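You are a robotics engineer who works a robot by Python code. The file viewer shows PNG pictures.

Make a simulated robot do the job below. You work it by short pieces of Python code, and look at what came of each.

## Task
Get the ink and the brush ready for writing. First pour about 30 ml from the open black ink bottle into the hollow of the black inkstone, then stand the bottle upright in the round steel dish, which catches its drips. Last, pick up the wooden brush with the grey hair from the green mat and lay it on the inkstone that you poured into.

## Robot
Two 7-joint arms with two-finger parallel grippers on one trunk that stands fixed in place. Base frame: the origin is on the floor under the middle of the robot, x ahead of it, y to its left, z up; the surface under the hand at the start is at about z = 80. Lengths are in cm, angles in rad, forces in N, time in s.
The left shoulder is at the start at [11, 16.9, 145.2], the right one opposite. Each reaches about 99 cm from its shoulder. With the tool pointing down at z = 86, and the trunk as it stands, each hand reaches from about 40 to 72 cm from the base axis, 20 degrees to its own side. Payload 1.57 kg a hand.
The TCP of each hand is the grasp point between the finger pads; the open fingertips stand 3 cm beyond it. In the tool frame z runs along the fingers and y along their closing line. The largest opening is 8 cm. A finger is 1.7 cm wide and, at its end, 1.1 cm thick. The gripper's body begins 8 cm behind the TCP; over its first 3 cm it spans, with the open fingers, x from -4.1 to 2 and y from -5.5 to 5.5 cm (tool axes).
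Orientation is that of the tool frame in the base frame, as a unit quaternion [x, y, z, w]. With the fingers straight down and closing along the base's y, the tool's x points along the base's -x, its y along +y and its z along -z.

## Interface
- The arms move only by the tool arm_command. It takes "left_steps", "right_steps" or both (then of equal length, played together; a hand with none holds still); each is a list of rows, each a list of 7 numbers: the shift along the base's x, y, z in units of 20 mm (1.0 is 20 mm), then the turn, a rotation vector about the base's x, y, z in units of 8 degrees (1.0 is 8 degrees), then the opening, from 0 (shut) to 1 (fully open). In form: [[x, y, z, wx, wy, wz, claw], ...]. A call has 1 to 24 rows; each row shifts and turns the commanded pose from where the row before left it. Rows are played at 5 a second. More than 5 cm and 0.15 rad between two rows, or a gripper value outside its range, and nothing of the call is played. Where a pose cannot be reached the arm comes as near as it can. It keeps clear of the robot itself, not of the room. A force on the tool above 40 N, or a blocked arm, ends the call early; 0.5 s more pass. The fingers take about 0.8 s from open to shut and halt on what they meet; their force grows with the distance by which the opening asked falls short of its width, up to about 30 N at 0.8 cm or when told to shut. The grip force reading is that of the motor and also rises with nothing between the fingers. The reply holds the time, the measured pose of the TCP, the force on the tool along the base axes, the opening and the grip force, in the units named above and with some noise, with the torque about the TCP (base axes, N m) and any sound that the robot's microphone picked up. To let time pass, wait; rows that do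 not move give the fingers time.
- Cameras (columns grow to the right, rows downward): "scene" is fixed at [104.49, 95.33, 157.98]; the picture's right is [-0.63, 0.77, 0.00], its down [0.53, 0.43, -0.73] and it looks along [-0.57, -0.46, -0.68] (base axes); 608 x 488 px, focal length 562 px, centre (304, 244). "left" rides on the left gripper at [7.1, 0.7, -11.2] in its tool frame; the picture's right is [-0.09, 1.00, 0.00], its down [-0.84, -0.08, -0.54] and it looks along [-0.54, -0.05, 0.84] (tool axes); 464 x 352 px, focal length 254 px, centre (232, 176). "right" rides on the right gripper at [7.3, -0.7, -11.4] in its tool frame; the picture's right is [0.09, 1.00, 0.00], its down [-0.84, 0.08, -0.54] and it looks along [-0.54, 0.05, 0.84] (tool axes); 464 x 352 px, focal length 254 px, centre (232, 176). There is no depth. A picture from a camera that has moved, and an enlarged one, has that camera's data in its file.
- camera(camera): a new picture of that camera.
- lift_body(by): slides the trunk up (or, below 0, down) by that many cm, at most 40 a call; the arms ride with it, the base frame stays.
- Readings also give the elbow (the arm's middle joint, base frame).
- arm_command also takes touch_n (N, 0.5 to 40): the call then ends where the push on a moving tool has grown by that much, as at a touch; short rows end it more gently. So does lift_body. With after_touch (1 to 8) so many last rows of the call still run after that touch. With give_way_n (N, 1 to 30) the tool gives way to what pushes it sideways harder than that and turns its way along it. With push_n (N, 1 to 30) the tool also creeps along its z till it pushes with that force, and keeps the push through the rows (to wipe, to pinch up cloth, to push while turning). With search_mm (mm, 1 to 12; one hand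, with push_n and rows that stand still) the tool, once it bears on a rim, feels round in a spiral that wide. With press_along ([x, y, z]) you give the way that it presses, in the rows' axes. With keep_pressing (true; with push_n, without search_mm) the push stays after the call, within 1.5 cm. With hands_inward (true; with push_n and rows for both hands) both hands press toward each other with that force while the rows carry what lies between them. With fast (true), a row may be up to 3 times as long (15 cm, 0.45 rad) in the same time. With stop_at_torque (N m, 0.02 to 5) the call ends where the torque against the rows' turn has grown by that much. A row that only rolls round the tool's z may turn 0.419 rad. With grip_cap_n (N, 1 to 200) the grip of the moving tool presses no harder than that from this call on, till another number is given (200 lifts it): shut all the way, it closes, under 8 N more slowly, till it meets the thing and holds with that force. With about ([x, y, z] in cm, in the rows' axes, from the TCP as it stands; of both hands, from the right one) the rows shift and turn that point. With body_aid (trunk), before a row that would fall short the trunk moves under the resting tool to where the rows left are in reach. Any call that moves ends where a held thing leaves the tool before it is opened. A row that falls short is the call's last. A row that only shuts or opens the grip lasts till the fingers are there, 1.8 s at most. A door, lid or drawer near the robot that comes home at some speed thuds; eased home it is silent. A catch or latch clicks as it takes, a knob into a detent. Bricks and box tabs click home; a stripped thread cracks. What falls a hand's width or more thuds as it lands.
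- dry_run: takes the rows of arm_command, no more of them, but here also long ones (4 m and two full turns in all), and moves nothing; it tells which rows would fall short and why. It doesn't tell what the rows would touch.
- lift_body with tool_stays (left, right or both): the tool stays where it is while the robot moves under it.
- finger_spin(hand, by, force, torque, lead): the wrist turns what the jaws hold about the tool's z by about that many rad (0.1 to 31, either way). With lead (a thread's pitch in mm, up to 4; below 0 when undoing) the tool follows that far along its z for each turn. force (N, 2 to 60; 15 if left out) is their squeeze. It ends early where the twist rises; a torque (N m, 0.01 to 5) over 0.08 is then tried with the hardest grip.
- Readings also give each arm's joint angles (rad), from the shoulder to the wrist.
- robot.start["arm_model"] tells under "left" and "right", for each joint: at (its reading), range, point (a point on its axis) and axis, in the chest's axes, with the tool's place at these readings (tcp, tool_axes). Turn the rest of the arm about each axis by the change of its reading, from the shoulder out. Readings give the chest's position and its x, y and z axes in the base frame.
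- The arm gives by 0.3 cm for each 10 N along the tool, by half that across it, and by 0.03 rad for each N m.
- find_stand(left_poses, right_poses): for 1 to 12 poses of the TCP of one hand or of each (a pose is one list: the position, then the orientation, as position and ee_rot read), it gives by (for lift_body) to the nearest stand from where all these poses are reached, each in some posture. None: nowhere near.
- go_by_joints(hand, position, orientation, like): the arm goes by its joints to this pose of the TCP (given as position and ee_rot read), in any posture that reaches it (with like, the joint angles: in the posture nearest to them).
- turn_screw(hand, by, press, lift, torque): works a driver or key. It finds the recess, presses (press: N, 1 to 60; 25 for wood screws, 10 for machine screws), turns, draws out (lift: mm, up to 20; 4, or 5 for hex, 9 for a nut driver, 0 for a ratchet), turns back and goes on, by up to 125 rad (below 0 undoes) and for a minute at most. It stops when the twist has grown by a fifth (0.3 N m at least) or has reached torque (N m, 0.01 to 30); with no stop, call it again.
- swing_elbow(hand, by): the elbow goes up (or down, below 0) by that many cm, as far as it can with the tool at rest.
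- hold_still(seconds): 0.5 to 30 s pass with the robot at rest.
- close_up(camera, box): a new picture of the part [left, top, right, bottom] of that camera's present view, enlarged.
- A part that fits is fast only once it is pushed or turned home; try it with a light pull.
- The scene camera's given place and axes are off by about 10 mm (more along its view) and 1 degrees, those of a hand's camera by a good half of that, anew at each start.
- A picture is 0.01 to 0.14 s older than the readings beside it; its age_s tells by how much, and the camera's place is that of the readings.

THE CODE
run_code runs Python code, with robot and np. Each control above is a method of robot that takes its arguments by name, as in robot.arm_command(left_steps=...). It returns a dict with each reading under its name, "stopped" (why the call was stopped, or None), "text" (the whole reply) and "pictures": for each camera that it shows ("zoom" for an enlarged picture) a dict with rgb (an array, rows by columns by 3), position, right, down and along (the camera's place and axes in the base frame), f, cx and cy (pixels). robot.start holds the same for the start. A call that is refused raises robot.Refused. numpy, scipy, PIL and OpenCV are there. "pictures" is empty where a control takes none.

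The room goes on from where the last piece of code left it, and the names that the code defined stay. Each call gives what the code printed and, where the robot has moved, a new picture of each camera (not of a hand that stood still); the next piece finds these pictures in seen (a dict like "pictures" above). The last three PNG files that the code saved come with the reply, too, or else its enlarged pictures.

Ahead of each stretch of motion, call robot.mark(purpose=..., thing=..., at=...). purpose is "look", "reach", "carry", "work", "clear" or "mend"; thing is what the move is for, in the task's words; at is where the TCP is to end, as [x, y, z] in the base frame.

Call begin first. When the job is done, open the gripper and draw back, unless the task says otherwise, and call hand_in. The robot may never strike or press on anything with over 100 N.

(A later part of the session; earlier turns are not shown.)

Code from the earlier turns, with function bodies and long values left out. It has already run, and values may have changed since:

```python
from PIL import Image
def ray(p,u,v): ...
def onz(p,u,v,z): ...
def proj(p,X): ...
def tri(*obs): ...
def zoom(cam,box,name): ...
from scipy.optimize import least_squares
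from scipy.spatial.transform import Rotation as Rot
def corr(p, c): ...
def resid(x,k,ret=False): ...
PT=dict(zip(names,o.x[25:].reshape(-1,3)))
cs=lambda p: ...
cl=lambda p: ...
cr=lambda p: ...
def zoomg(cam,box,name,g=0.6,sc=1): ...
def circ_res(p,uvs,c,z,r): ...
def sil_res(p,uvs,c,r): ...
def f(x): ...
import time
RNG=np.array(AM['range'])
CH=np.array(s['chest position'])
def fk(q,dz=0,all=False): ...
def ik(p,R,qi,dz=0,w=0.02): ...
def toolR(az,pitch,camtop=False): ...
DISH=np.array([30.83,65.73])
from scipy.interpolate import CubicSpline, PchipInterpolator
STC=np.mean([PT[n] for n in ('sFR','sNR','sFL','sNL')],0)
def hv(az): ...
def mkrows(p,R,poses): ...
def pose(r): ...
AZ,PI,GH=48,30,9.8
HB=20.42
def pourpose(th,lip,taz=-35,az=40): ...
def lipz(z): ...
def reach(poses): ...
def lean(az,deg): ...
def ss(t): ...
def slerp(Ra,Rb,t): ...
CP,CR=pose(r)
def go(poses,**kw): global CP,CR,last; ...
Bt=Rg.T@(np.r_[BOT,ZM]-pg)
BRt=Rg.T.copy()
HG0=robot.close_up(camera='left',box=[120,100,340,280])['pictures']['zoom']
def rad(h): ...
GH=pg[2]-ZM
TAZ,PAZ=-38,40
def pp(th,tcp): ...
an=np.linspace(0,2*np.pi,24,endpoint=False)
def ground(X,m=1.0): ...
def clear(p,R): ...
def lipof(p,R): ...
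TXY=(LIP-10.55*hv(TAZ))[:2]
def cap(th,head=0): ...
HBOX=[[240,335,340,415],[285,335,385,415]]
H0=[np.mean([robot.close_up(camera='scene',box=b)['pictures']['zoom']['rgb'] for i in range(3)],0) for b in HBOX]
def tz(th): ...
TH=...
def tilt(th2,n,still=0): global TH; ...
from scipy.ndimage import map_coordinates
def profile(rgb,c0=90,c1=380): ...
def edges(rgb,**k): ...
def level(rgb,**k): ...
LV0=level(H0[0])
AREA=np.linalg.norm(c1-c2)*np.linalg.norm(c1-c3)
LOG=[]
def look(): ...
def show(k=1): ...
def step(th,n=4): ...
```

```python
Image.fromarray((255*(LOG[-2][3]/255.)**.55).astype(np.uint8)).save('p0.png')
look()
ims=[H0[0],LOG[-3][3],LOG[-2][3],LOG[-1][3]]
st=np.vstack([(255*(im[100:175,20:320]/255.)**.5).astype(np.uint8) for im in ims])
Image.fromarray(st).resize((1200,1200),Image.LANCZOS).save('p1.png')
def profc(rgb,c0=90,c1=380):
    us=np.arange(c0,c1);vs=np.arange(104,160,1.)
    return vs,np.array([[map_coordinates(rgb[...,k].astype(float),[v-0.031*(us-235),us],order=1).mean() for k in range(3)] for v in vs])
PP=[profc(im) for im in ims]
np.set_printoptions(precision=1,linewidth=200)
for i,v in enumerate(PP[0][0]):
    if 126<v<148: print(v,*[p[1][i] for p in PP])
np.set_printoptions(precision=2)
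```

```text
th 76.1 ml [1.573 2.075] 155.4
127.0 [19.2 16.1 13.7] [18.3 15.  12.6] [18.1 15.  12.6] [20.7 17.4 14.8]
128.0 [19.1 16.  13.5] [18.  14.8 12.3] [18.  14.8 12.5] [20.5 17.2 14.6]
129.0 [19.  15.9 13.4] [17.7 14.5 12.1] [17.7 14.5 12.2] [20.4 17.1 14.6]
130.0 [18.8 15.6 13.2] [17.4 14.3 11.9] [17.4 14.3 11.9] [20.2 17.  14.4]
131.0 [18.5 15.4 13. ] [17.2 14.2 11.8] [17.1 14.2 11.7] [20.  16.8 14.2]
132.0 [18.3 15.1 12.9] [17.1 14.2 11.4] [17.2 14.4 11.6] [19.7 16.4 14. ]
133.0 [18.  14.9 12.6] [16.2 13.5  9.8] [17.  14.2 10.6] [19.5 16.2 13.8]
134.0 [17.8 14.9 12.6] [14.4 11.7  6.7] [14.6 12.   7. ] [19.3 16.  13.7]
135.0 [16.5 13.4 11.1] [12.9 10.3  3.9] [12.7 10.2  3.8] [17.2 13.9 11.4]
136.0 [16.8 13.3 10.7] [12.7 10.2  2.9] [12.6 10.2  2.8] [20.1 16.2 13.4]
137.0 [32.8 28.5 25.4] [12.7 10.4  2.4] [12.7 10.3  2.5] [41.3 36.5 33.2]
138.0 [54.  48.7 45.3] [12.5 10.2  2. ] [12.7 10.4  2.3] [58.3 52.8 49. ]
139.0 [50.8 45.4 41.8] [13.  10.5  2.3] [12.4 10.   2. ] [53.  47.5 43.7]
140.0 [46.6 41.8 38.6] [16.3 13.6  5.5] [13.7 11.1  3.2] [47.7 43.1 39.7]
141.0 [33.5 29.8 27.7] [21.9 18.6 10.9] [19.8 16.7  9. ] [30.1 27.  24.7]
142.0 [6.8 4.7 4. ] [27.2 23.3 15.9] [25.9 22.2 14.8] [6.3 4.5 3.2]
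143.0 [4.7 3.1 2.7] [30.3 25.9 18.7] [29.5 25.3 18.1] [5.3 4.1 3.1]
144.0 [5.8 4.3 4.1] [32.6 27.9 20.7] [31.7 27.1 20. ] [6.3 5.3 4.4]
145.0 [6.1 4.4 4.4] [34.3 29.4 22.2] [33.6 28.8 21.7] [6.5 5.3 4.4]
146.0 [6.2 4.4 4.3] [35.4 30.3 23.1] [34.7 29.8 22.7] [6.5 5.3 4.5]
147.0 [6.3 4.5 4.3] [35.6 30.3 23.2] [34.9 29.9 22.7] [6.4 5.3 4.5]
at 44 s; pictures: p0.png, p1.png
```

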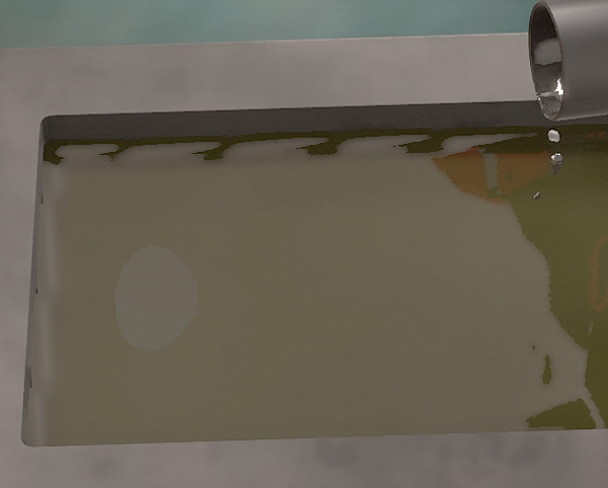

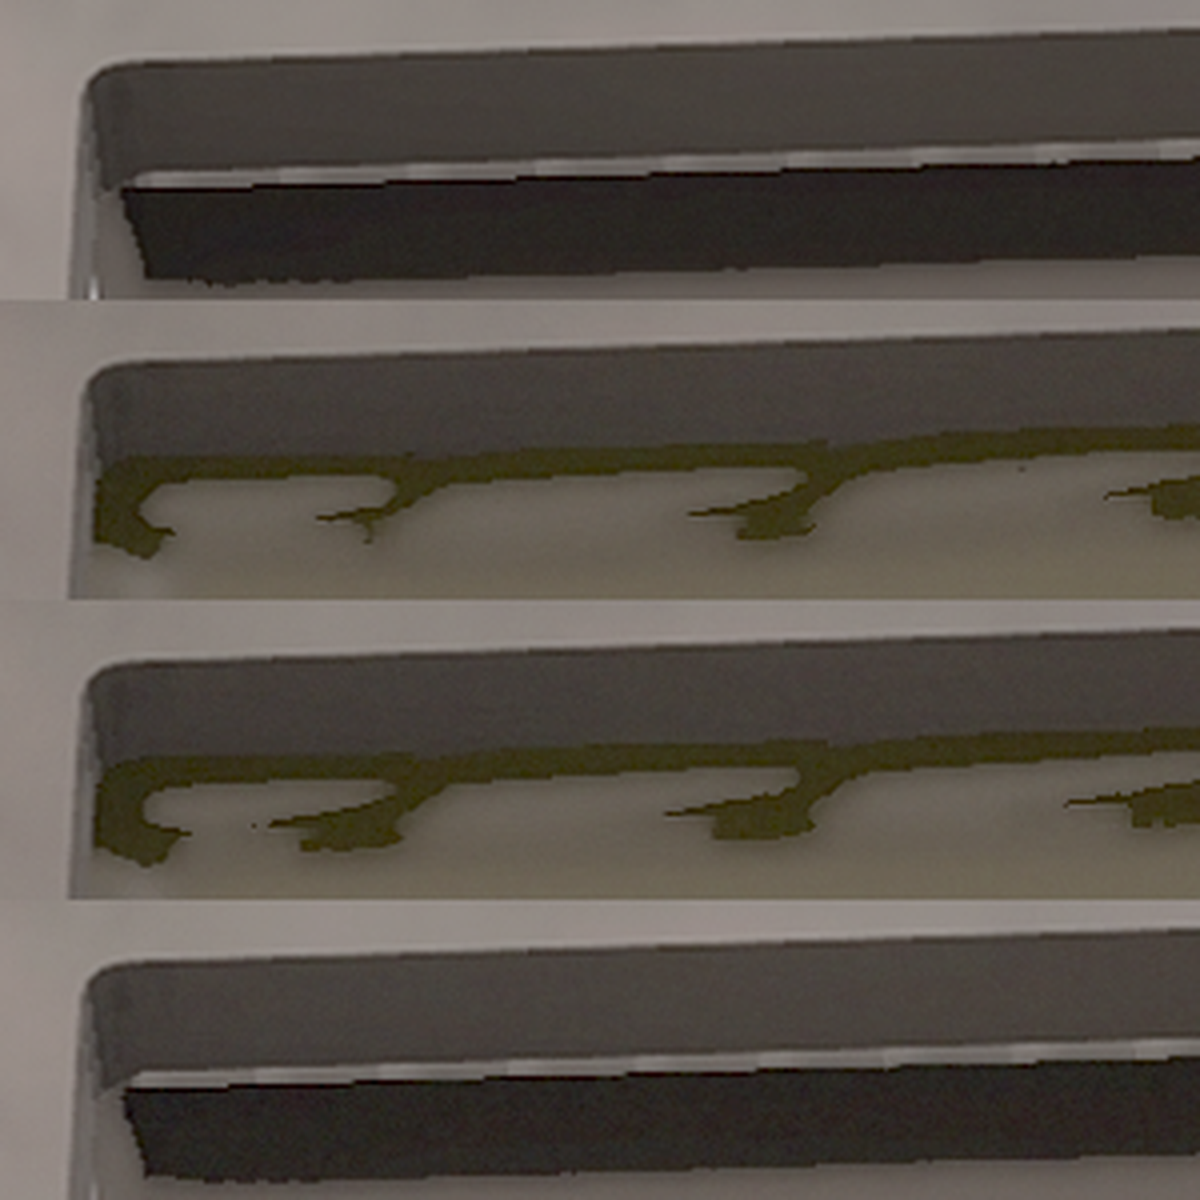

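```python
us_=np.arange(70,500);vs_=np.arange(118,142,.5)
CO=[vs_[:,None]-0.031*(us_-235)[None],us_[None]+0*vs_[:,None]]
def wall(rgb):
    R_=map_coordinates(rgb[...,0].astype(float),CO,order=1).mean(1);B_=map_coordinates(rgb[...,2].astype(float),CO,order=1).mean(1)
    q=B_/R_
    if q.min()>.45: return None
    m=(q[:6].mean()+.19)/2;i=np.where(q<m)[0][0]
    return np.interp(m,[q[i],q[i-1]],[vs_[i],vs_[i-1]])
print([wall(l[3]) for l in LOG[-4:]])
W0=wall(LOG[-2][3]);PXCM=(166.43-109.1)/2/(83.13-LV0[0])
def live():
    p=robot.close_up(camera='scene',box=HBOX[0])['pictures']['zoom'];w=wall(p['rgb'])
    v=(level(p['rgb'])-LV0)[0]*AREA if w is None else 1.6+(W0-w)/PXCM*AREA
    LOG.append((time.time(),TH,v,p['rgb']));return v,w
r=tilt(83.0,7);print(r['t'],lipof(*pose(r)))
tp,vp=r['t']-.6,1.6
for i in range(5):
    v,w=live();rate=(v-vp)/(r['t']-tp);tp,vp=r['t'],v
    print(r['t'],round(lipof(*pose(r))[1],2),'ml',round(v,1),'rate',round(rate,1),w,r.get('left_mean force'))
    if v+1.0*max(rate,0)>=28.5:
        r=tilt(77,3);print('back',r['t'],live());break
    if i<4: r=robot.hold_still(seconds=0.5)
show(3)
```

```text
[None, np.float64(134.03509793585758), np.float64(134.10324742574224), None]
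err [-0.26  0.02  0.19] [ 0.19  0.03 -0.09]
45.7 (array([64.35, 66.81, 89.23]), np.float64(83.21313727178736))
45.7 83.21 ml -20.8 rate -37.3 136.72747330108106 None
46.8 83.08 ml 10.9 rate 28.8 133.0095708979077 [-0.08, 0.04, -3.28]
err [-0.28 -0.13  0.28] [ 0.17  0.21 -0.09]
back 48.3 (np.float64(11.639060053759463), np.float64(132.924787349367))
at 49 s; pictures: scene, p0.png, p1.png, p2.png
```

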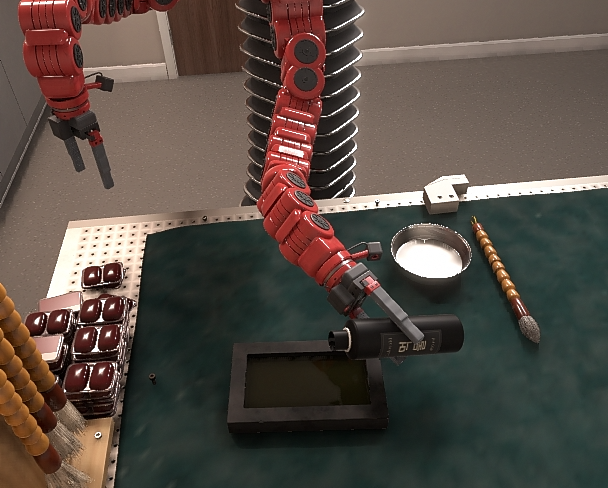

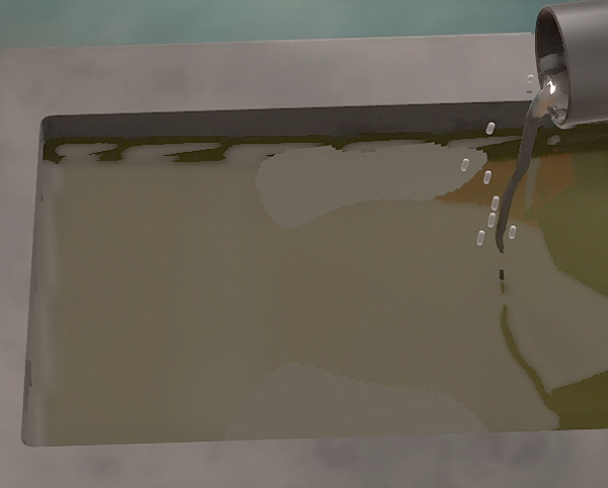

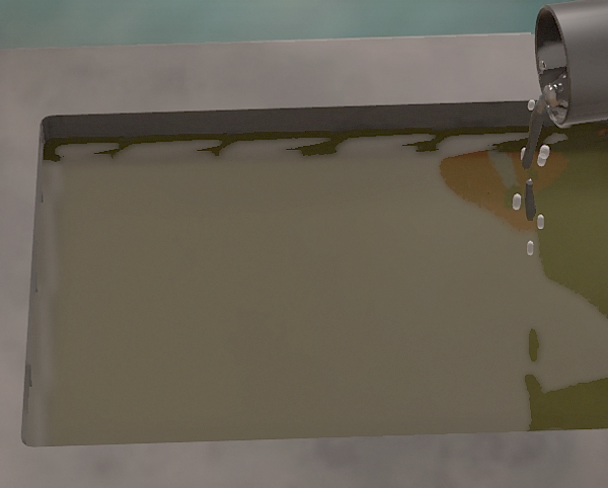

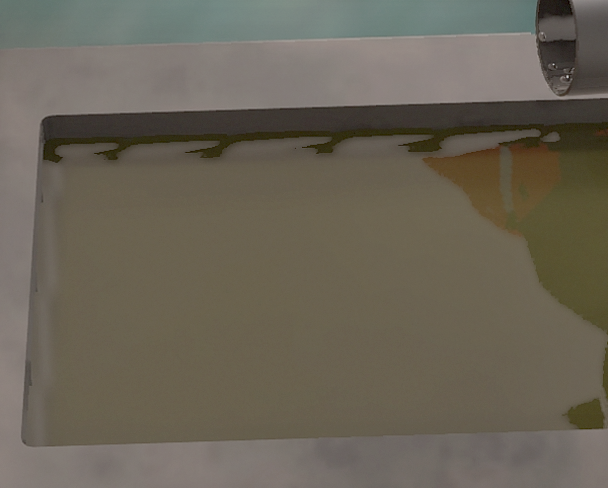

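```python
for i in range(4):
    v,w=live();print(v,w)
    if w is None: break
print((level(LOG[-1][3])-LV0)*AREA)
show(1)
for th in (81.3,82.15,83.1,83.5,84,84.5): print(th,[round(cap(th,h)) for h in (0,.1,.2,.3,.4)])
```

```text
15.160609924181864 None
[15.16 14.84]
81.3 [269, 279, 290, 300, 310]
82.15 [253, 263, 273, 284, 294]
83.1 [234, 244, 255, 265, 275]
83.5 [226, 236, 247, 257, 267]
84 [216, 226, 236, 247, 257]
84.5 [206, 216, 226, 237, 247]
at 50 s; pictures: p0.png
```

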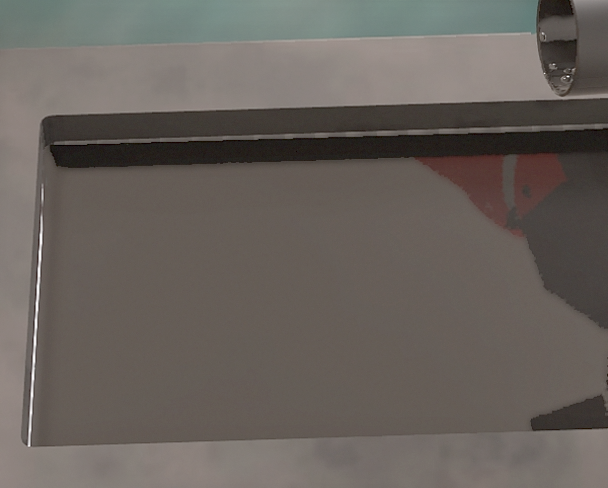

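```python
ths=list(TH+(83.75-TH)*ss(np.arange(1,8)/7))+[83.75]*10+list(83.75+(77.7-83.75)*ss(np.arange(1,4)/3))
r=go([(*pp(th,np.r_[TXY,tz(th)]),0) for th in ths]);TH=77.7
print(r['t'])
r=robot.hold_still(seconds=4);print(r['t'],r['left_mean force'],r['right_mean force'])
print(live(),(level(LOG[-1][3])-LV0)*AREA);show(1)
Q=zoomg('scene',[210,310,410,460],'q.png',0.6)
```

```text
err [-0.09 -0.06  0.26] [0.02 0.23 0.08]
54.6
58.9 [0.12, -0.02, -2.95] [0.02, 0.01, 0.02]
(np.float64(26.360545942107354), None) [26.36 27.57]
at 59 s; pictures: scene, p0.png, q.png
```

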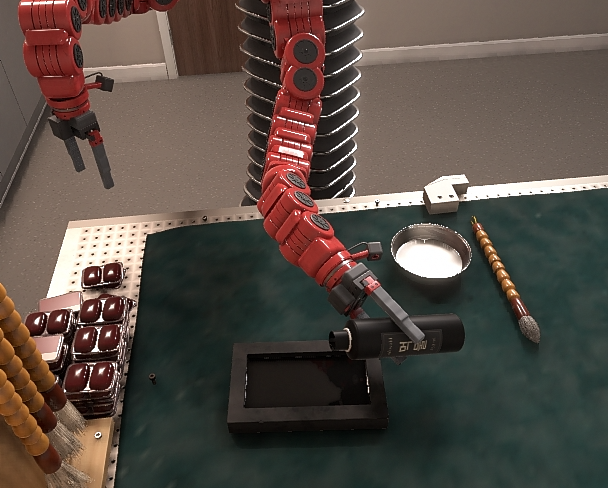

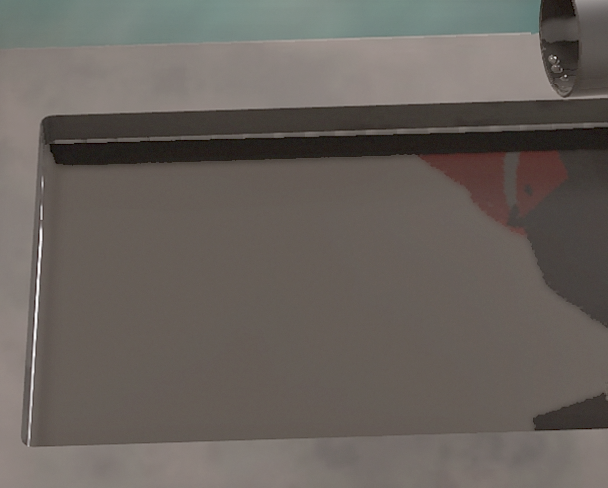

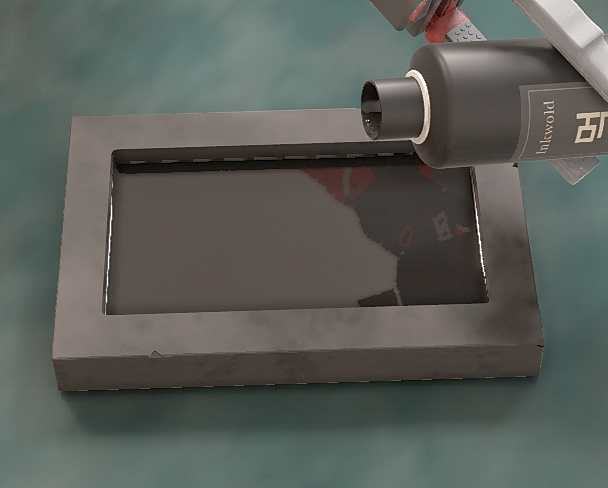

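```python
r=robot.hold_still(seconds=14);print(r['t'],r['left_mean force'],r['right_mean force'])
print(live(),(level(LOG[-1][3])-LV0)*AREA)
for c0,c1 in ((70,170),(170,270),(270,370)): print((level(LOG[-1][3],c0=c0,c1=c1)-level(H0[0],c0=c0,c1=c1))*AREA)
HG1=robot.close_up(camera='left',box=[120,100,340,280])['pictures']['zoom']
Image.fromarray(np.hstack([HG0['rgb'],HG1['rgb']])).save('hg.png')
```

```text
72.9 [0.01, -0.03, -2.99] [-0.01, -0.03, 0.01]
(np.float64(26.370500371495048), None) [26.37 27.6 ]
[26.23 25.5 ]
[26.56 25.49]
[26.64 27.59]
at 73 s; pictures: scene, hg.png
```

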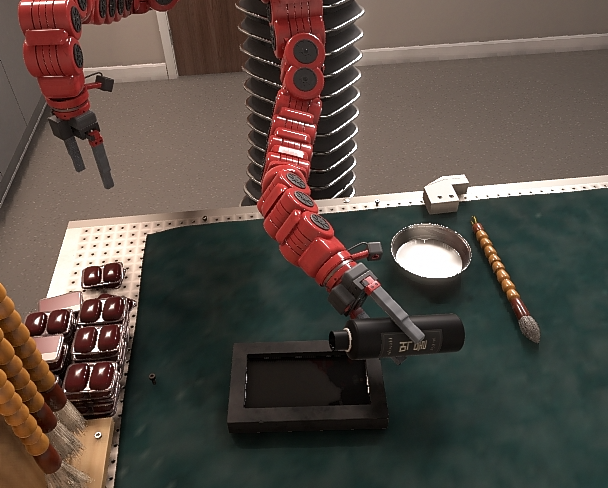

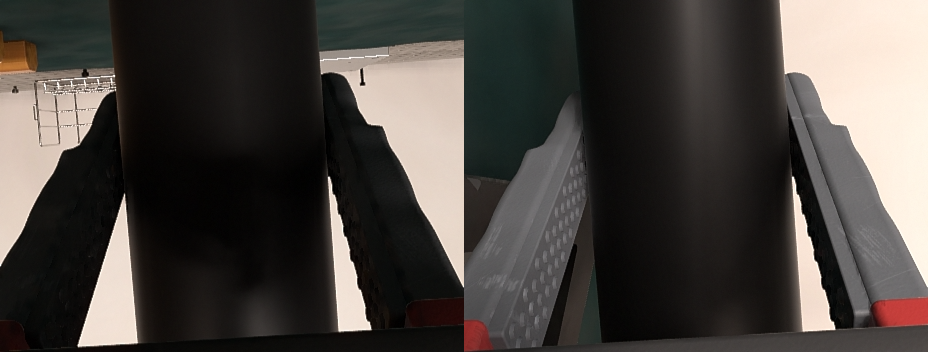

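```python
qn=np.array(r['left_joint angles']);DZ=r['chest position'][2]-CH[2];print(qn,r['left_elbow'],fk(qn,DZ,True)[2])
En=np.array([np.sin(2.35),-np.cos(2.35),0]);E0=PT['tcorner']
for daz in (25,35,45):
  for nm,(p,R) in (('dish',(np.r_[DISH,91.3],toolR(daz,PI))),('back',(np.r_[DISH,95]-6.5*hv(daz),toolR(daz,40))),('side',(np.array([19,71,92]),toolR(42,50))),('brush',(np.array([24.8,77.3,83.3]),toolR(45,52)))):
    for q3 in (-.6,-.45,-.2):
        def f(q):
            a,b=fk(q,DZ);return np.r_[a-p,30*Rot.from_matrix(b@R.T).as_rotvec(),20*(q[2]-q3)]
        o_=least_squares(f,[1.8,.15,q3,.5,0,-.55,-.7],bounds=(RNG[:,0],RNG[:,1]));J=fk(o_.x,DZ,True)[2]
        print(daz,nm,o_.x,round(o_.cost,2),J[3],J[4],'inside edge',round((J[3]-E0)@En,1))
```

```text
[ 0.9   0.27 -0.19  0.25 -1.24 -0.29 -0.5 ] [37.95, 36.13, 93.44] [[ 11.02  16.87 128.22]
 [ 16.32  23.5  112.68]
 [ 23.21  28.02 105.08]
 [ 40.21  35.41  91.46]
 [ 44.56  38.92  92.85]
 [ 50.01  52.61  90.85]
 [ 51.02  58.3   89.21]]
25 dish [ 2.14  0.1  -0.63  0.45 -0.15 -0.68 -1.41] 12.59 [23.3  42.83 95.88] [19.34 46.49 97.88] inside edge 1.4
25 dish [ 1.94  0.15 -0.29  0.5   0.64 -0.68 -0.87] 16.06 [16.83 43.99 86.42] [14.21 47.03 90.54] inside edge -2.4
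25 dish [ 1.84  0.19 -0.12  0.53  0.98 -0.68 -0.54] 2.45 [11.2  45.82 85.63] [ 9.85 48.09 90.75] inside edge -5.1
25 back [ 2.46  0.27 -0.63  0.28  0.12 -0.68 -1.02] 58.68 [  8.72  50.12 101.53] [  7.    54.54 104.79] inside edge -3.8
25 back [ 1.91  0.23  0.01  0.55  1.34 -0.68 -0.29] 57.51 [ 2.71 47.38 87.83] [ 2.26 48.77 93.4 ] inside edge -10.0
25 back [ 1.86  0.26  0.08  0.55  1.46 -0.68 -0.16] 20.82 [ 0.63 48.42 89.87] [ 0.87 49.43 95.54] inside edge -10.8
25 side [ 2.26  0.22 -0.63  0.41 -0.46 -0.68 -1.11] 14.27 [16.88 48.28 99.29] [ 13.79  51.6  102.83] inside edge 0.7
25 side [ 2.26  0.22 -0.63  0.41 -0.46 -0.68 -1.11] 20.47 [16.88 48.28 99.29] [ 13.79  51.6  102.83] inside edge 0.7
25 side [ 1.81  0.26  0.06  0.49  0.99 -0.68 -0.36] 28.1 [ 2.65 49.44 90.22] [ 2.39 51.66 95.53] inside edge -8.6
25 brush [ 2.23  0.21 -0.6   0.32 -0.43 -0.57 -0.92] 0.0 [17.01 48.3  98.17] [ 15.36  53.08 100.92] inside edge 0.8
25 brush [ 2.03  0.23 -0.45  0.39 -0.23 -0.64 -0.88] 0.0 [18.1  49.18 94.45] [16.24 53.24 98.08] inside edge 2.2
25 brush [ 1.79  0.26 -0.2   0.43  0.19 -0.67 -0.66] 0.0 [15.32 50.54 90.77] [14.24 53.97 95.27] inside edge 1.2
35 dish [ 1.96  0.09 -0.63  0.54 -0.26 -0.68 -1.38] 6.78 [28.02 39.77 95.73] [23.53 42.61 97.94] inside edge 2.6
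35 dish [ 1.9   0.1  -0.45  0.55  0.16 -0.68 -1.07] 11.38 [24.8  40.13 89.07] [21.06 42.84 92.52] inside edge 0.6
35 dish [ 1.79  0.17 -0.13  0.58  0.82 -0.68 -0.43] 2.38 [13.57 43.98 84.47] [12.2  45.65 89.81] inside edge -4.7
35 back [ 1.82  0.13 -0.63  0.58 -0.57 -0.68 -1.41] 60.54 [30.52 39.35 96.75] [26.04 41.69 99.52] inside edge 4.1
35 back [ 1.82  0.13 -0.63  0.58 -0.57 -0.68 -1.41] 66.74 [30.52 39.35 96.75] [26.04 41.69 99.52] inside edge 4.1
35 back [ 1.85  0.25  0.09  0.6   1.43 -0.68  0.09] 22.63 [ 0.48 47.94 89.55] [ 1.24 48.   95.26] inside edge -11.2
35 side [ 2.26  0.22 -0.63  0.41 -0.46 -0.68 -1.11] 14.27 [16.88 48.28 99.29] [ 13.79  51.6  102.83] inside edge 0.7
35 side [ 2.26  0.22 -0.63  0.41 -0.46 -0.68 -1.11] 20.47 [16.88 48.28 99.29] [ 13.79  51.6  102.83] inside edge 0.7
35 side [ 1.81  0.26  0.06  0.49  0.99 -0.68 -0.36] 28.1 [ 2.65 49.44 90.22] [ 2.39 51.66 95.53] inside edge -8.6
35 brush [ 2.23  0.21 -0.6   0.32 -0.43 -0.57 -0.92] 0.0 [17.01 48.3  98.17] [ 15.36  53.08 100.92] inside edge 0.8
35 brush [ 2.03  0.23 -0.45  0.39 -0.23 -0.64 -0.88] 0.0 [18.1  49.18 94.45] [16.24 53.24 98.08] inside edge 2.2
35 brush [ 1.79  0.26 -0.2   0.43  0.19 -0.67 -0.66] 0.0 [15.32 50.54 90.77] [14.24 53.97 95.27] inside edge 1.2
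45 dish [ 1.81  0.11 -0.63  0.6  -0.41 -0.68 -1.31] 1.53 [30.92 38.02 96.13] [26.22 40.23 98.61] inside edge 3.5
45 dish [ 1.77  0.11 -0.49  0.6  -0.12 -0.68 -1.08] 4.86 [28.97 38.1  90.83] [24.88 40.26 94.26] inside edge 2.1
45 dish [ 1.7   0.15 -0.15  0.62  0.58 -0.68 -0.39] 2.49 [17.09 41.83 83.64] [15.61 43.1  89.06] inside edge -3.7
45 back [ 1.58  0.19 -0.63  0.65 -0.91 -0.68 -1.38] 38.29 [35.19 36.9  98.54] [ 30.52  38.56 101.48] inside edge 5.7
45 back [ 1.58  0.19 -0.63  0.65 -0.91 -0.68 -1.38] 44.49 [35.19 36.9  98.54] [ 30.52  38.56 101.48] inside edge 5.7
45 back [ 1.82  0.25  0.11  0.65  1.4  -0.68  0.33] 28.76 [ 0.37 47.76 89.68] [ 1.7  47.   95.23] inside edge -11.4
45 side [ 2.26  0.22 -0.63  0.41 -0.46 -0.68 -1.11] 14.27 [16.88 48.28 99.29] [ 13.79  51.6  102.83] inside edge 0.7
45 side [ 2.26  0.22 -0.63  0.41 -0.46 -0.68 -1.11] 20.47 [16.88 48.28 99.29] [ 13.79  51.6  102.83] inside edge 0.7
45 side [ 1.81  0.26  0.06  0.49  0.99 -0.68 -0.36] 28.1 [ 2.65 49.44 90.22] [ 2.39 51.66 95.53] inside edge -8.6
45 brush [ 2.23  0.21 -0.6   0.32 -0.43 -0.57 -0.92] 0.0 [17.01 48.3  98.17] [ 15.36  53.08 100.92] inside edge 0.8
45 brush [ 2.03  0.23 -0.45  0.39 -0.23 -0.64 -0.88] 0.0 [18.1  49.18 94.45] [16.24 53.24 98.08] inside edge 2.2
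45 brush [ 1.79  0.26 -0.2   0.43  0.19 -0.67 -0.66] 0.0 [15.32 50.54 90.77] [14.24 53.97 95.27] inside edge 1.2
at 73 s; pictures: none, as the robot has not moved
```

```python
for dz in (-9,-5):
  daz=42
  for nm,(p,R) in (('dish',(np.r_[DISH,91.3],toolR(daz,PI))),('back',(np.r_[DISH,94]-6.5*hv(daz),toolR(daz,36))),('side',(np.array([19,71,90]),toolR(44,46))),('brush',(np.array([24.8,77.3,83.3]),toolR(45,52)))):
    for q3 in (-.6,-.35,-.1,.1):
        def f(q):
            a,b=fk(q,dz);return np.r_[a-p,30*Rot.from_matrix(b@R.T).as_rotvec(),20*(q[2]-q3)]
        o_=least_squares(f,[1.8,.15,q3,.5,0,-.55,-.7],bounds=(RNG[:,0],RNG[:,1]));J=fk(o_.x,dz,True)[2]
        print(dz,nm,o_.x,round(o_.cost,2),J[3],'inside edge',round((J[3]-E0)@En,1))
for up in (8,10,12):
    key=[pp(40,np.r_[TXY,97]),(np.r_[46,71,97],toolR(40,PI)),(np.r_[DISH,96],toolR(daz,PI)),(np.r_[DISH,91.2],toolR(daz,PI)),(np.r_[DISH,94]-7*hv(daz),toolR(daz,36)),(np.array([19,71,90]),toolR(44,46)),(np.array([24.8,77.3,83.3]),toolR(45,52))]
    print(up,robot.dry_run(left_steps=mkrows(CP+[0,0,up],CR,[(p,R,0) for p,R in key]))['text'])
```

```text
-9 dish [ 2.    0.02 -0.6   0.55 -0.19 -0.64 -1.48] 0.0 [ 28.22  36.96 101.41] inside edge 0.8
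-9 dish [ 1.85  0.07 -0.35  0.57  0.25 -0.66 -0.98] 0.0 [23.36 36.86 92.96] inside edge -2.7
-9 dish [ 1.71  0.11 -0.1   0.57  0.65 -0.62 -0.54] 0.0 [15.19 38.2  89.31] inside edge -7.6
-9 dish [ 1.57  0.13  0.1   0.57  0.88 -0.55 -0.26] 0.0 [ 8.96 39.55 90.23] inside edge -11.1
-9 back [ 1.92  0.03 -0.63  0.61 -0.4  -0.68 -1.57] 8.84 [ 29.91  36.37 102.76] inside edge 1.6
-9 back [ 1.87  0.05 -0.24  0.62  0.49 -0.68 -0.81] 13.43 [19.26 34.69 89.79] inside edge -7.2
-9 back [ 1.83  0.11 -0.02  0.63  0.92 -0.68 -0.3 ] 2.36 [ 9.16 38.52 89.2 ] inside edge -11.7
-9 back [ 1.76  0.15  0.1   0.64  1.11 -0.66 -0.05] 0.0 [ 4.44 40.73 91.25] inside edge -13.5
-9 side [ 2.23  0.12 -0.6   0.47 -0.46 -0.67 -1.38] 0.0 [ 19.78  44.7  103.02] inside edge 0.2
-9 side [ 2.08  0.15 -0.39  0.48 -0.01 -0.68 -1.09] 3.5 [16.68 44.78 96.49] inside edge -1.9
-9 side [ 1.88  0.19 -0.06  0.5   0.64 -0.68 -0.61] 0.82 [ 7.9  44.89 92.78] inside edge -8.1
-9 side [ 1.75  0.2   0.1   0.5   0.9  -0.65 -0.42] 0.0 [ 3.79 45.02 94.1 ] inside edge -10.9
-9 brush [ 2.4   0.23 -0.59  0.14 -0.34 -0.39 -0.79] 0.06 [ 10.53  49.48 106.37] inside edge -3.0
-9 brush [ 1.99  0.21 -0.35  0.35 -0.06 -0.56 -0.89] 0.0 [16.17 48.22 98.5 ] inside edge 0.1
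-9 brush [ 1.72  0.23 -0.1   0.38  0.33 -0.58 -0.7 ] 0.0 [13.57 48.7  95.9 ] inside edge -1.4
-9 brush [ 1.51  0.24  0.1   0.36  0.62 -0.55 -0.6 ] 0.0 [11.1  48.93 96.73] inside edge -3.0
-5 dish [ 2.12 -0.03 -0.6   0.5  -0.15 -0.6  -1.62] 0.0 [ 27.1   36.53 105.22] inside edge -0.3
-5 dish [ 1.91  0.04 -0.35  0.53  0.28 -0.61 -1.11] 0.0 [22.98 35.24 96.42] inside edge -4.1
-5 dish [ 1.72  0.08 -0.1   0.54  0.64 -0.57 -0.67] 0.0 [15.29 35.98 92.52] inside edge -9.1
-5 dish [ 1.56  0.11  0.1   0.54  0.86 -0.5  -0.4 ] 0.0 [ 9.31 37.27 93.25] inside edge -12.4
-5 back [ 2.02 -0.   -0.63  0.59 -0.36 -0.68 -1.67] 1.68 [ 28.65  36.46 106.5 ] inside edge 0.8
-5 back [ 1.91  0.02 -0.31  0.6   0.33 -0.68 -1.03] 4.26 [21.92 33.62 95.07] inside edge -6.0
-5 back [ 1.84  0.08 -0.09  0.61  0.75 -0.68 -0.53] 0.09 [12.58 35.74 92.27] inside edge -11.2
-5 back [ 1.73  0.11  0.1   0.61  0.99 -0.62 -0.24] 0.0 [ 5.71 36.99 93.38] inside edge -15.2
-5 side [ 2.31  0.08 -0.6   0.43 -0.43 -0.62 -1.45] 0.0 [ 18.78  43.86 106.22] inside edge -1.1
-5 side [ 2.08  0.13 -0.35  0.48  0.04 -0.68 -1.1 ] 0.01 [16.03 43.61 98.9 ] inside edge -3.2
-5 side [ 1.9   0.16 -0.1   0.49  0.53 -0.66 -0.73] 0.0 [ 9.49 43.39 95.77] inside edge -8.0
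-5 side [ 1.74  0.18  0.1   0.48  0.85 -0.61 -0.54] 0.0 [ 4.57 43.24 96.71] inside edge -11.6
-5 brush [ 2.37  0.22 -0.54  0.14 -0.31 -0.36 -0.84] 1.22 [ 10.65  49.23 108.4 ] inside edge -3.1
-5 brush [ 2.04  0.21 -0.35  0.29 -0.04 -0.49 -0.93] 0.0 [ 14.71  48.25 102.34] inside edge -0.9
-5 brush [ 1.73  0.23 -0.1   0.34  0.33 -0.52 -0.78] 0.0 [13.3  48.26 99.47] inside edge -1.9
-5 brush [ 1.49  0.24  0.1   0.32  0.61 -0.5  -0.7 ] 0.0 [ 11.44  48.54 100.35] inside edge -3.0
8 every row is in reach
10 every row is in reach
12 every row is in reach
at 73 s; pictures: scene
```

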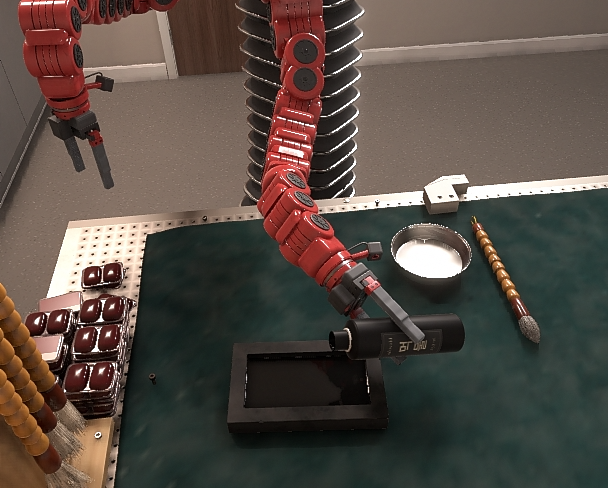

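```python
DAZ=42;ZD=81.37+GH
robot.mark(purpose='carry',thing='ink bottle into the round steel dish',at=[float(v) for v in np.r_[DISH,ZD]])
r=tilt(58,5)
r=robot.lift_body(by=10);print(r['stopped'],r['left_position'],r['left_elbow']);CP=CP+[0,0,10]
n=24;ps=[]
for t in np.arange(1,n+1)/n:
    a_=ss(np.clip((t-.05)/.8,0,1));b_=ss(np.clip(t/.65,0,1))
    z=float(PchipInterpolator([-.05,0,.5,.75,1,1.05],[CP[2],CP[2],97.8,96.3,ZD+1.3,ZD+1.3])(t))
    R=Rot.from_rotvec(hv(TAZ+90)*np.radians(58*(1-b_))).as_matrix()@toolR(PAZ+(DAZ-PAZ)*a_,PI)
    ps.append((np.r_[CP[:2]+(DISH+[.1,0]-CP[:2])*a_,z],R,0))
print([clear(p,R) for p,R,g in ps])
d=robot.dry_run(left_steps=mkrows(CP,CR,ps))['text'];print(d)
if 'every row' in d and not r['stopped']:
    r=go(ps);print(r['text'])
    Q=zoomg('scene',[360,130,520,300],'q.png',0.7)
    Q2=zoomg('scene',[210,290,450,470],'q2.png',0.6)
```

```text
err [-0.29  0.18  0.33] [ 0.22 -0.14 -0.1 ]
None [56.2, 73.51, 101.29] [36.7, 37.11, 107.21]
[[12.6, 13.03], [12.26, 12.99], [11.75, 12.93], [11.12, 12.87], [10.43, 12.83], [9.74, 12.81], [9.08, 12.83], [8.5, 13.0], [8.01, 12.35], [7.63, 11.74], [7.36, 11.2], [3.47, 10.75], [3.12, 10.38], [2.96, 10.07], [2.82, 10.56], [2.59, 10.31], [2.32, 10.04], [2.0, 9.71], [1.48, 9.19], [0.73, 8.44], [-0.11, 7.6], [-0.89, 6.82], [-1.46, 6.25], [-1.69, 6.02]]
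every row is in reach
err [-0.07 -0.04  0.29] [-0.04  0.1  -0.04]
t: 81.3
left_position: [30.86, 65.69, 92.9]
left_ee_rot: [-0.31, 0.809, 0.179, 0.466]
left_force: [1.3, 0.3, -2.3]
left_ft_torque: [0.0, 0.02, -0.02]
left_opening: 5.96
left_gripper_force: 18.6
left_joint angles: [1.712, 0.021, -0.504, 0.541, -0.065, -0.565, -1.232]
left_elbow: [22.55, 33.71, 101.21]
right_position: [62.41, 8.84, 107.32]
right_ee_rot: [0.0, 1.0, -0.001, 0.0]
right_force: [-0.3, -0.4, -0.1]
right_ft_torque: [-0.02, 0.03, -0.01]
right_opening: 8.03
right_gripper_force: 0.0
right_joint angles: [0.204, 0.602, -0.435, 0.059, 0.194, -0.651, 0.723]
right_elbow: [47.52, -4.33, 131.09]
left joints allow a turn about the tool's z of: [2.793, -4.363]
trunk travel left (down, up): [-69.5, 19.5]
chest position: [0.3, 0.33, 129.6]
chest axes: [[1.0, 0.0, -0.0025], [0.0, 1.0, -0.0014], [0.0025, 0.0014, 1.0]]
at 81 s; pictures: scene, right, left, q.png, q2.png
```

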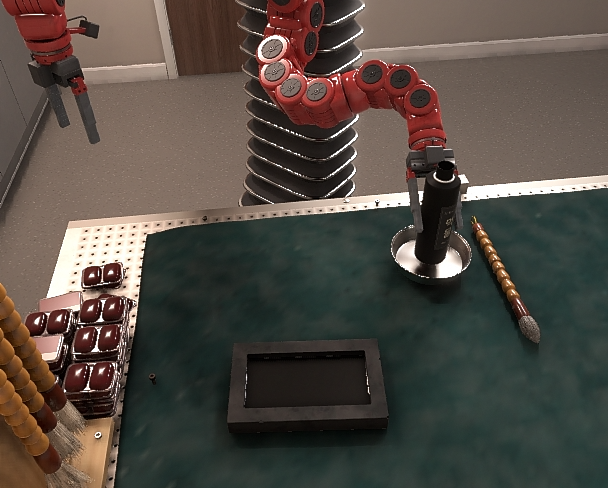

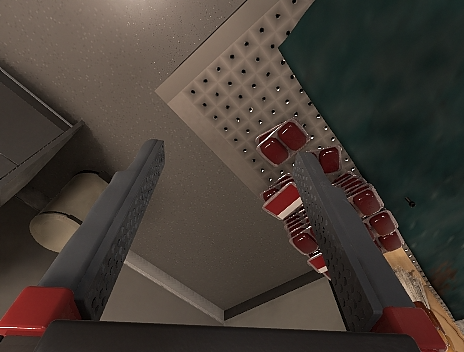

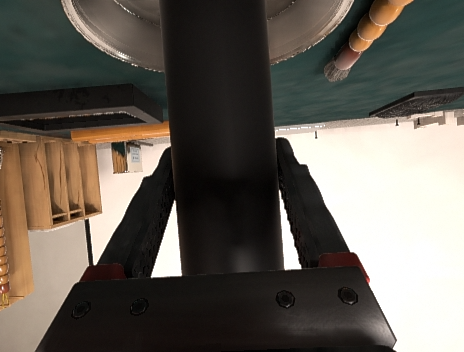

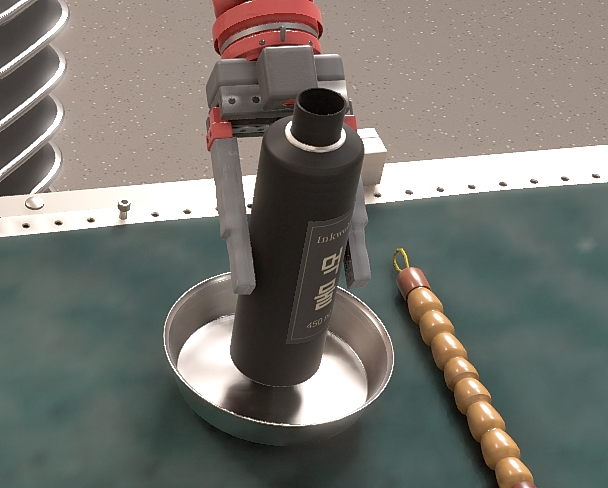

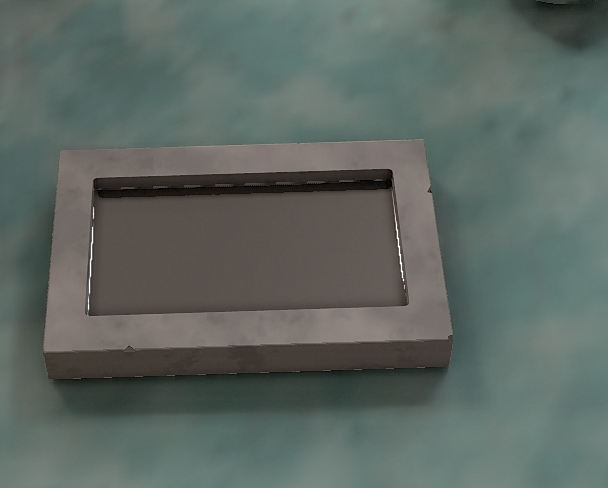

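```python
dzs=np.cumsum([.35,.4,.35]+[.15]*12)
r=go([(CP-[0,0,d_],CR,0) for d_ in dzs],touch_n=3);print(r['text'])
```

```text
STOPPED stopped in row 7 (left hand): the force on the tool changed by as much as was asked; the commanded pose now lies on the row's line, as far along as the tool got
err [0. 0. 0.] [0. 0. 0.]
t: 83.1
left_position: [30.61, 65.93, 91.64]
left_ee_rot: [-0.31, 0.809, 0.179, 0.465]
left_force: [0.5, -0.7, -1.9]
left_ft_torque: [0.01, 0.09, -0.01]
left_opening: 5.96
left_gripper_force: 18.6
left_joint angles: [1.744, 0.016, -0.497, 0.527, -0.037, -0.553, -1.248]
left_elbow: [21.84, 33.88, 100.64]
right_position: [62.41, 8.85, 107.32]
right_ee_rot: [0.0, 1.0, -0.001, 0.0]
right_force: [0.3, -1.1, -0.1]
right_ft_torque: [0.0, -0.01, 0.01]
right_opening: 8.03
right_gripper_force: 0.1
right_joint angles: [0.202, 0.602, -0.435, 0.059, 0.194, -0.651, 0.723]
right_elbow: [47.62, -3.83, 130.9]
left joints allow a turn about the tool's z of: [2.793, -4.363]
trunk travel left (down, up): [-69.5, 19.5]
chest position: [0.29, 0.33, 129.6]
chest axes: [[1.0, 0.0, -0.0025], [0.0, 1.0, -0.0014], [0.0025, 0.0014, 1.0]]
stopped in row 7 (left hand): the force on the tool changed by as much as was asked; the commanded pose now lies on the row's line, as far along as the tool got
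at 83 s; pictures: scene, left
```

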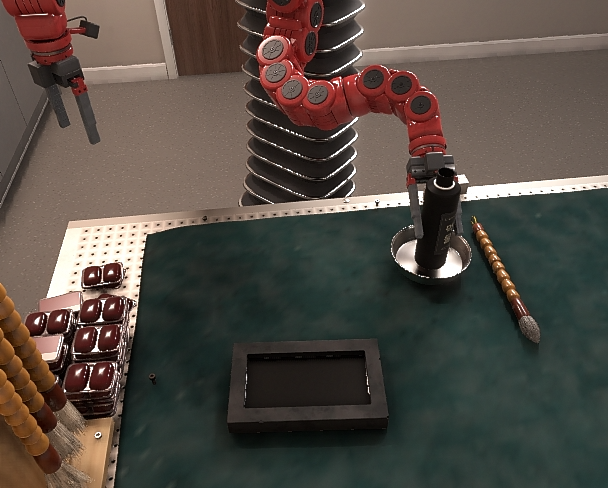

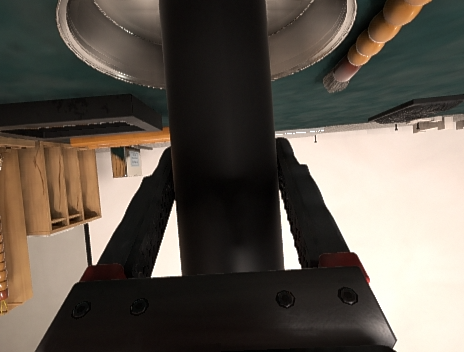

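```python
from PIL import ImageDraw
r=robot.hold_still(seconds=0.6);print(r['left_mean force'],r['left_position'])
p,R=pose(r)
Q=robot.close_up(camera='scene',box=[360,160,520,290])['pictures']['zoom']
im=Image.fromarray((255*(Q['rgb']/255.)**.7).astype(np.uint8)).resize((1216,976),Image.LANCZOS);dr=ImageDraw.Draw(im)
for h in (0,17,HB):
    for a_ in an:
        u,v=2*proj(cs(Q),p+R@(Bt+BRt@[rad(h)*np.cos(a_),rad(h)*np.sin(a_),h]));dr.ellipse([u-2,v-2,u+2,v+2],fill='lime')
im.save('q.png');print(p+R@Bt,lipof(p,R)[1])
```

```text
[-0.4, -0.13, -1.85] [30.63, 65.83, 91.56]
[30.64 65.76 81.62] 0.2120180484737046
at 84 s; pictures: scene, q.png
```

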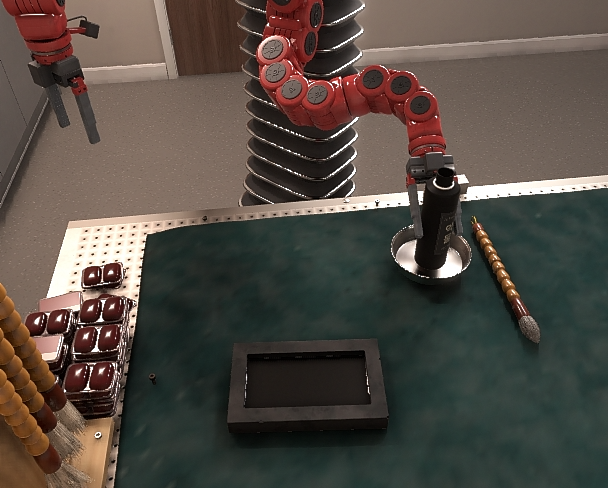

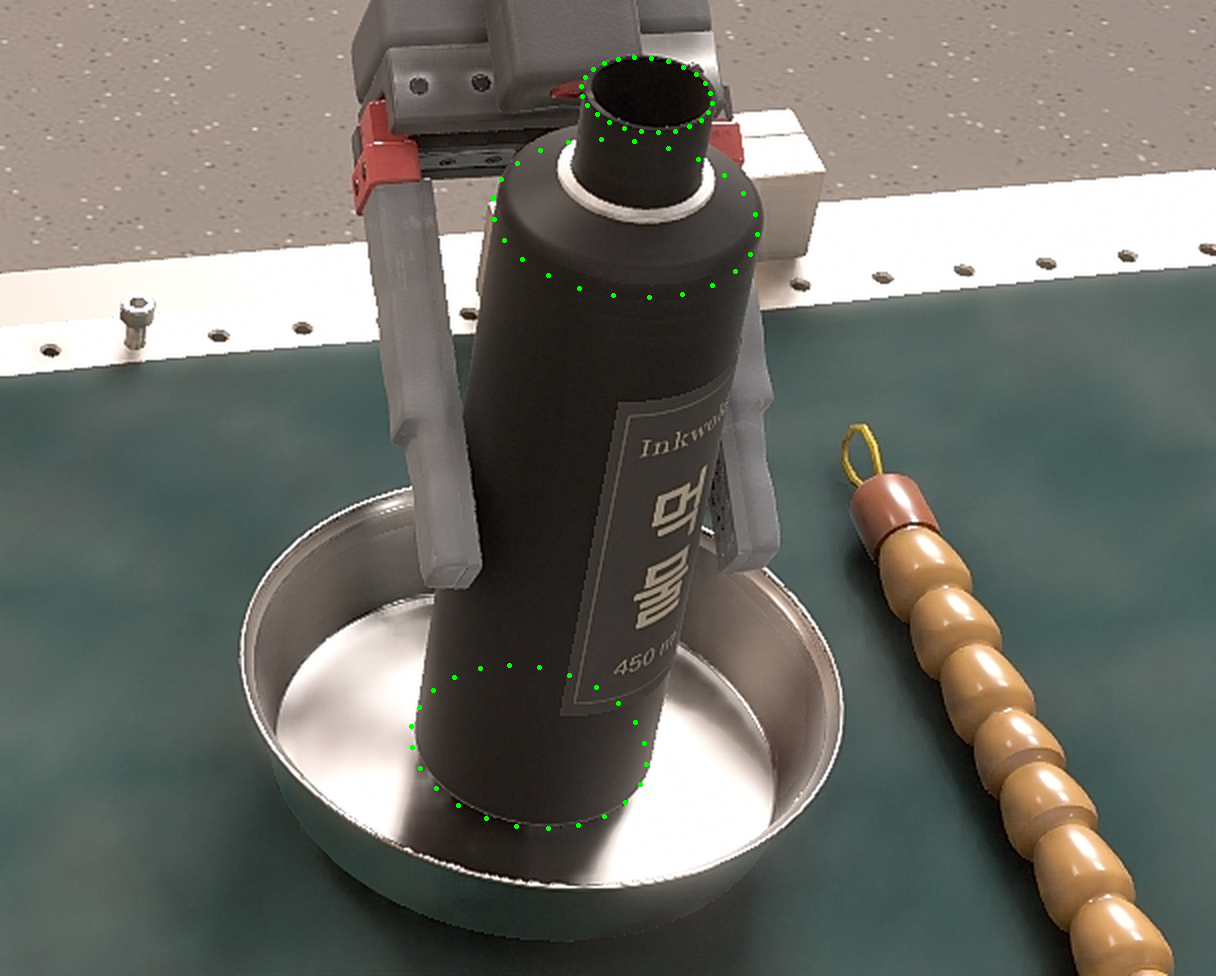

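```python
BEAD=np.array([26.11,78.72,81.55]);BAZ=45.1
def btcp(c,az,pit):
    h=3*np.sin(np.radians(pit))+.8*np.cos(np.radians(pit))-.9
    return c+[0,0,h]-hv(az)*h/np.tan(np.radians(pit))
for pit in (50,46):
  for az in (40,20,10,0):
    for dn in (12,):
        pb=btcp(BEAD,BAZ,pit);pl_=btcp(np.r_[STC[:2],84.33],az,pit)
        key=[(np.r_[DISH,93.5]-7*hv(DAZ),toolR(DAZ,36)),(np.array([18.5,70.5,90]),toolR(44,44)),(pb,toolR(BAZ,pit)),(pb+[3,3,25],toolR(BAZ,pit)),(np.array([48,75,108.5]),toolR((az+BAZ)/2,pit)),(pl_+[-1,0,dn+4],toolR(az,pit)),(pl_+[0,0,dn-.5],toolR(az,pit))]
        print(pit,az,dn,pb,pl_,robot.dry_run(left_steps=mkrows(CP,CR,[(p,R,0) for p,R in key]))['text'])
```

```text
50 40 12 [24.98 77.58 83.46] [65.66 63.17 86.24] every row is in reach
50 20 12 [24.98 77.58 83.46] [65.38 63.65 86.24] every row is in reach
50 10 12 [24.98 77.58 83.46] [65.31 63.92 86.24] every row is in reach
50 0 12 [24.98 77.58 83.46] [65.29 64.2  86.24] every row is in reach
46 40 12 [24.87 77.48 83.36] [65.55 63.08 86.14] every row is in reach
46 20 12 [24.87 77.48 83.36] [65.25 63.6  86.14] every row is in reach
46 10 12 [24.87 77.48 83.36] [65.17 63.9  86.14] every row is in reach
46 0 12 [24.87 77.48 83.36] [65.14 64.2  86.14] every row is in reach
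at 84 s; pictures: scene
```

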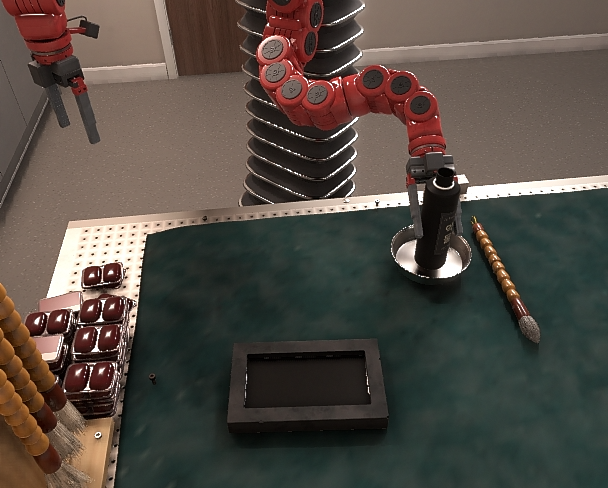

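```python
BPIT=48;PB=btcp(BEAD,BAZ,BPIT);RB=toolR(BAZ,BPIT)
BXY=(pose(r)[0]+pose(r)[1]@Bt)[:2]
def gpts(w):
    return np.array([[x,sg*y,z] for x in(-.85,.85) for sg in(-1,1) for z in np.linspace(3,-8,12) for y in(w/2,w/2+(1.1 if z>-1 else 1.7))]+[[x,y,z] for x in(-4.1,2) for y in np.linspace(-5.5,5.5,7) for z in(-8,-11)]+[[5*np.cos(a_),5*np.sin(a_),z] for a_ in an for z in(-13,-17,-22)]+[[x,y,z] for x in(6,9.3) for y in(-.8,2.2) for z in(-11,-14)])
def bclear(X):
    d=np.linalg.norm(X[:,:2]-BXY,axis=1)-3;h=np.clip(X[:,2]-102.1,0,None)
    return round(float(np.where(h>0,np.hypot(np.clip(d,0,None),h),d).min()),2)
PPRE=PB+[0,0,3]-1.2*hv(BAZ)
f_,l_=hv(DAZ),hv(DAZ+90)
K=np.array([CP,CP-3.5*f_+[0,0,.5],CP-6.6*f_+.5*l_+[0,0,1],CP-7.3*f_+4*l_+[0,0,.8],CP-5.5*f_+9*l_+[0,0,-.5],CP-1.5*f_+12*l_+[0,0,-2.8],PPRE])
sK=np.r_[0,np.cumsum(np.linalg.norm(np.diff(K,axis=0),axis=1))];sp=CubicSpline(sK,K)
n=18;ps=[]
for t in np.arange(1,n+1)/n:
    s_=ss(t)*sK[-1];a_=ss(np.clip((s_-4)/(sK[-1]-5),0,1));g_=1+(0.58-1)*ss(np.clip((s_-9)/9,0,1))
    ps.append((sp(s_),slerp(CR,RB,a_),g_))
cl_=[bclear(gpts(8)@R.T+p) for p,R,g in ps];print(cl_);print([bclear(gpts(8*g)@R.T+p) for p,R,g in ps]);print([round(float((gpts(8)@R.T+p)[:,2].min()),1) for p,R,g in ps])
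d=robot.dry_run(left_steps=mkrows(CP,CR,ps))['text'];print(d)
if 'every row' in d and min(cl_)>.6:
    robot.mark(purpose='clear',thing='ink bottle',at=[float(v) for v in K[2]])
    r=go([(CP,CR,1)]);print(r['left_opening'],r['left_force'],r['left_position'])
    if r['left_opening']>7.8:
        robot.mark(purpose='reach',thing='wooden brush with the grey hair',at=[float(v) for v in PB])
        r=go(ps);print(r['text'])
```

```text
[0.81, 0.68, 0.69, 0.82, 1.33, 1.84, 1.5, 1.16, 1.05, 1.55, 2.36, 3.29, 3.52, 3.78, 3.88, 3.82, 3.71, 3.66]
[0.81, 0.68, 0.69, 0.82, 1.33, 1.84, 1.5, 1.15, 1.4, 2.62, 3.95, 4.87, 4.55, 4.28, 4.12, 4.01, 3.93, 3.9]
[89.1, 89.2, 89.3, 89.6, 89.9, 90.3, 90.3, 90.0, 89.4, 88.8, 88.0, 87.1, 86.2, 85.4, 84.7, 84.1, 83.7, 83.6]
every row is in reach
err [ 0.09 -0.15  0.03] [ 0.31 -0.37 -0.09]
7.96 [0.0, 0.2, -0.2] [30.7, 65.78, 91.67]
err [-0.02 -0.22 -0.13] [ 0.08 -0.14  0.15]
t: 89.1
left_position: [24.06, 76.46, 86.28]
left_ee_rot: [-0.359, 0.861, 0.138, 0.332]
left_force: [-0.7, -0.2, 0.2]
left_ft_torque: [0.0, 0.01, 0.01]
left_opening: 4.66
left_gripper_force: 0.1
left_joint angles: [2.063, 0.169, -0.417, 0.318, -0.119, -0.489, -0.979]
left_elbow: [14.65, 45.15, 102.29]
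right_position: [62.4, 8.84, 107.33]
right_ee_rot: [0.001, 1.0, -0.001, 0.0]
right_force: [-0.3, 0.5, -0.3]
right_ft_torque: [0.01, 0.01, 0.01]
right_opening: 8.03
right_gripper_force: 0.0
right_joint angles: [0.202, 0.602, -0.433, 0.059, 0.194, -0.653, 0.723]
right_elbow: [47.71, -4.16, 130.96]
left joints allow a turn about the tool's z of: [2.269, -4.014]
trunk travel left (down, up): [-69.5, 19.5]
chest position: [0.25, 0.36, 129.58]
chest axes: [[1.0, 0.0, -0.0021], [0.0, 1.0, -0.0017], [0.0021, 0.0017, 1.0]]
at 89 s; pictures: scene, left
```

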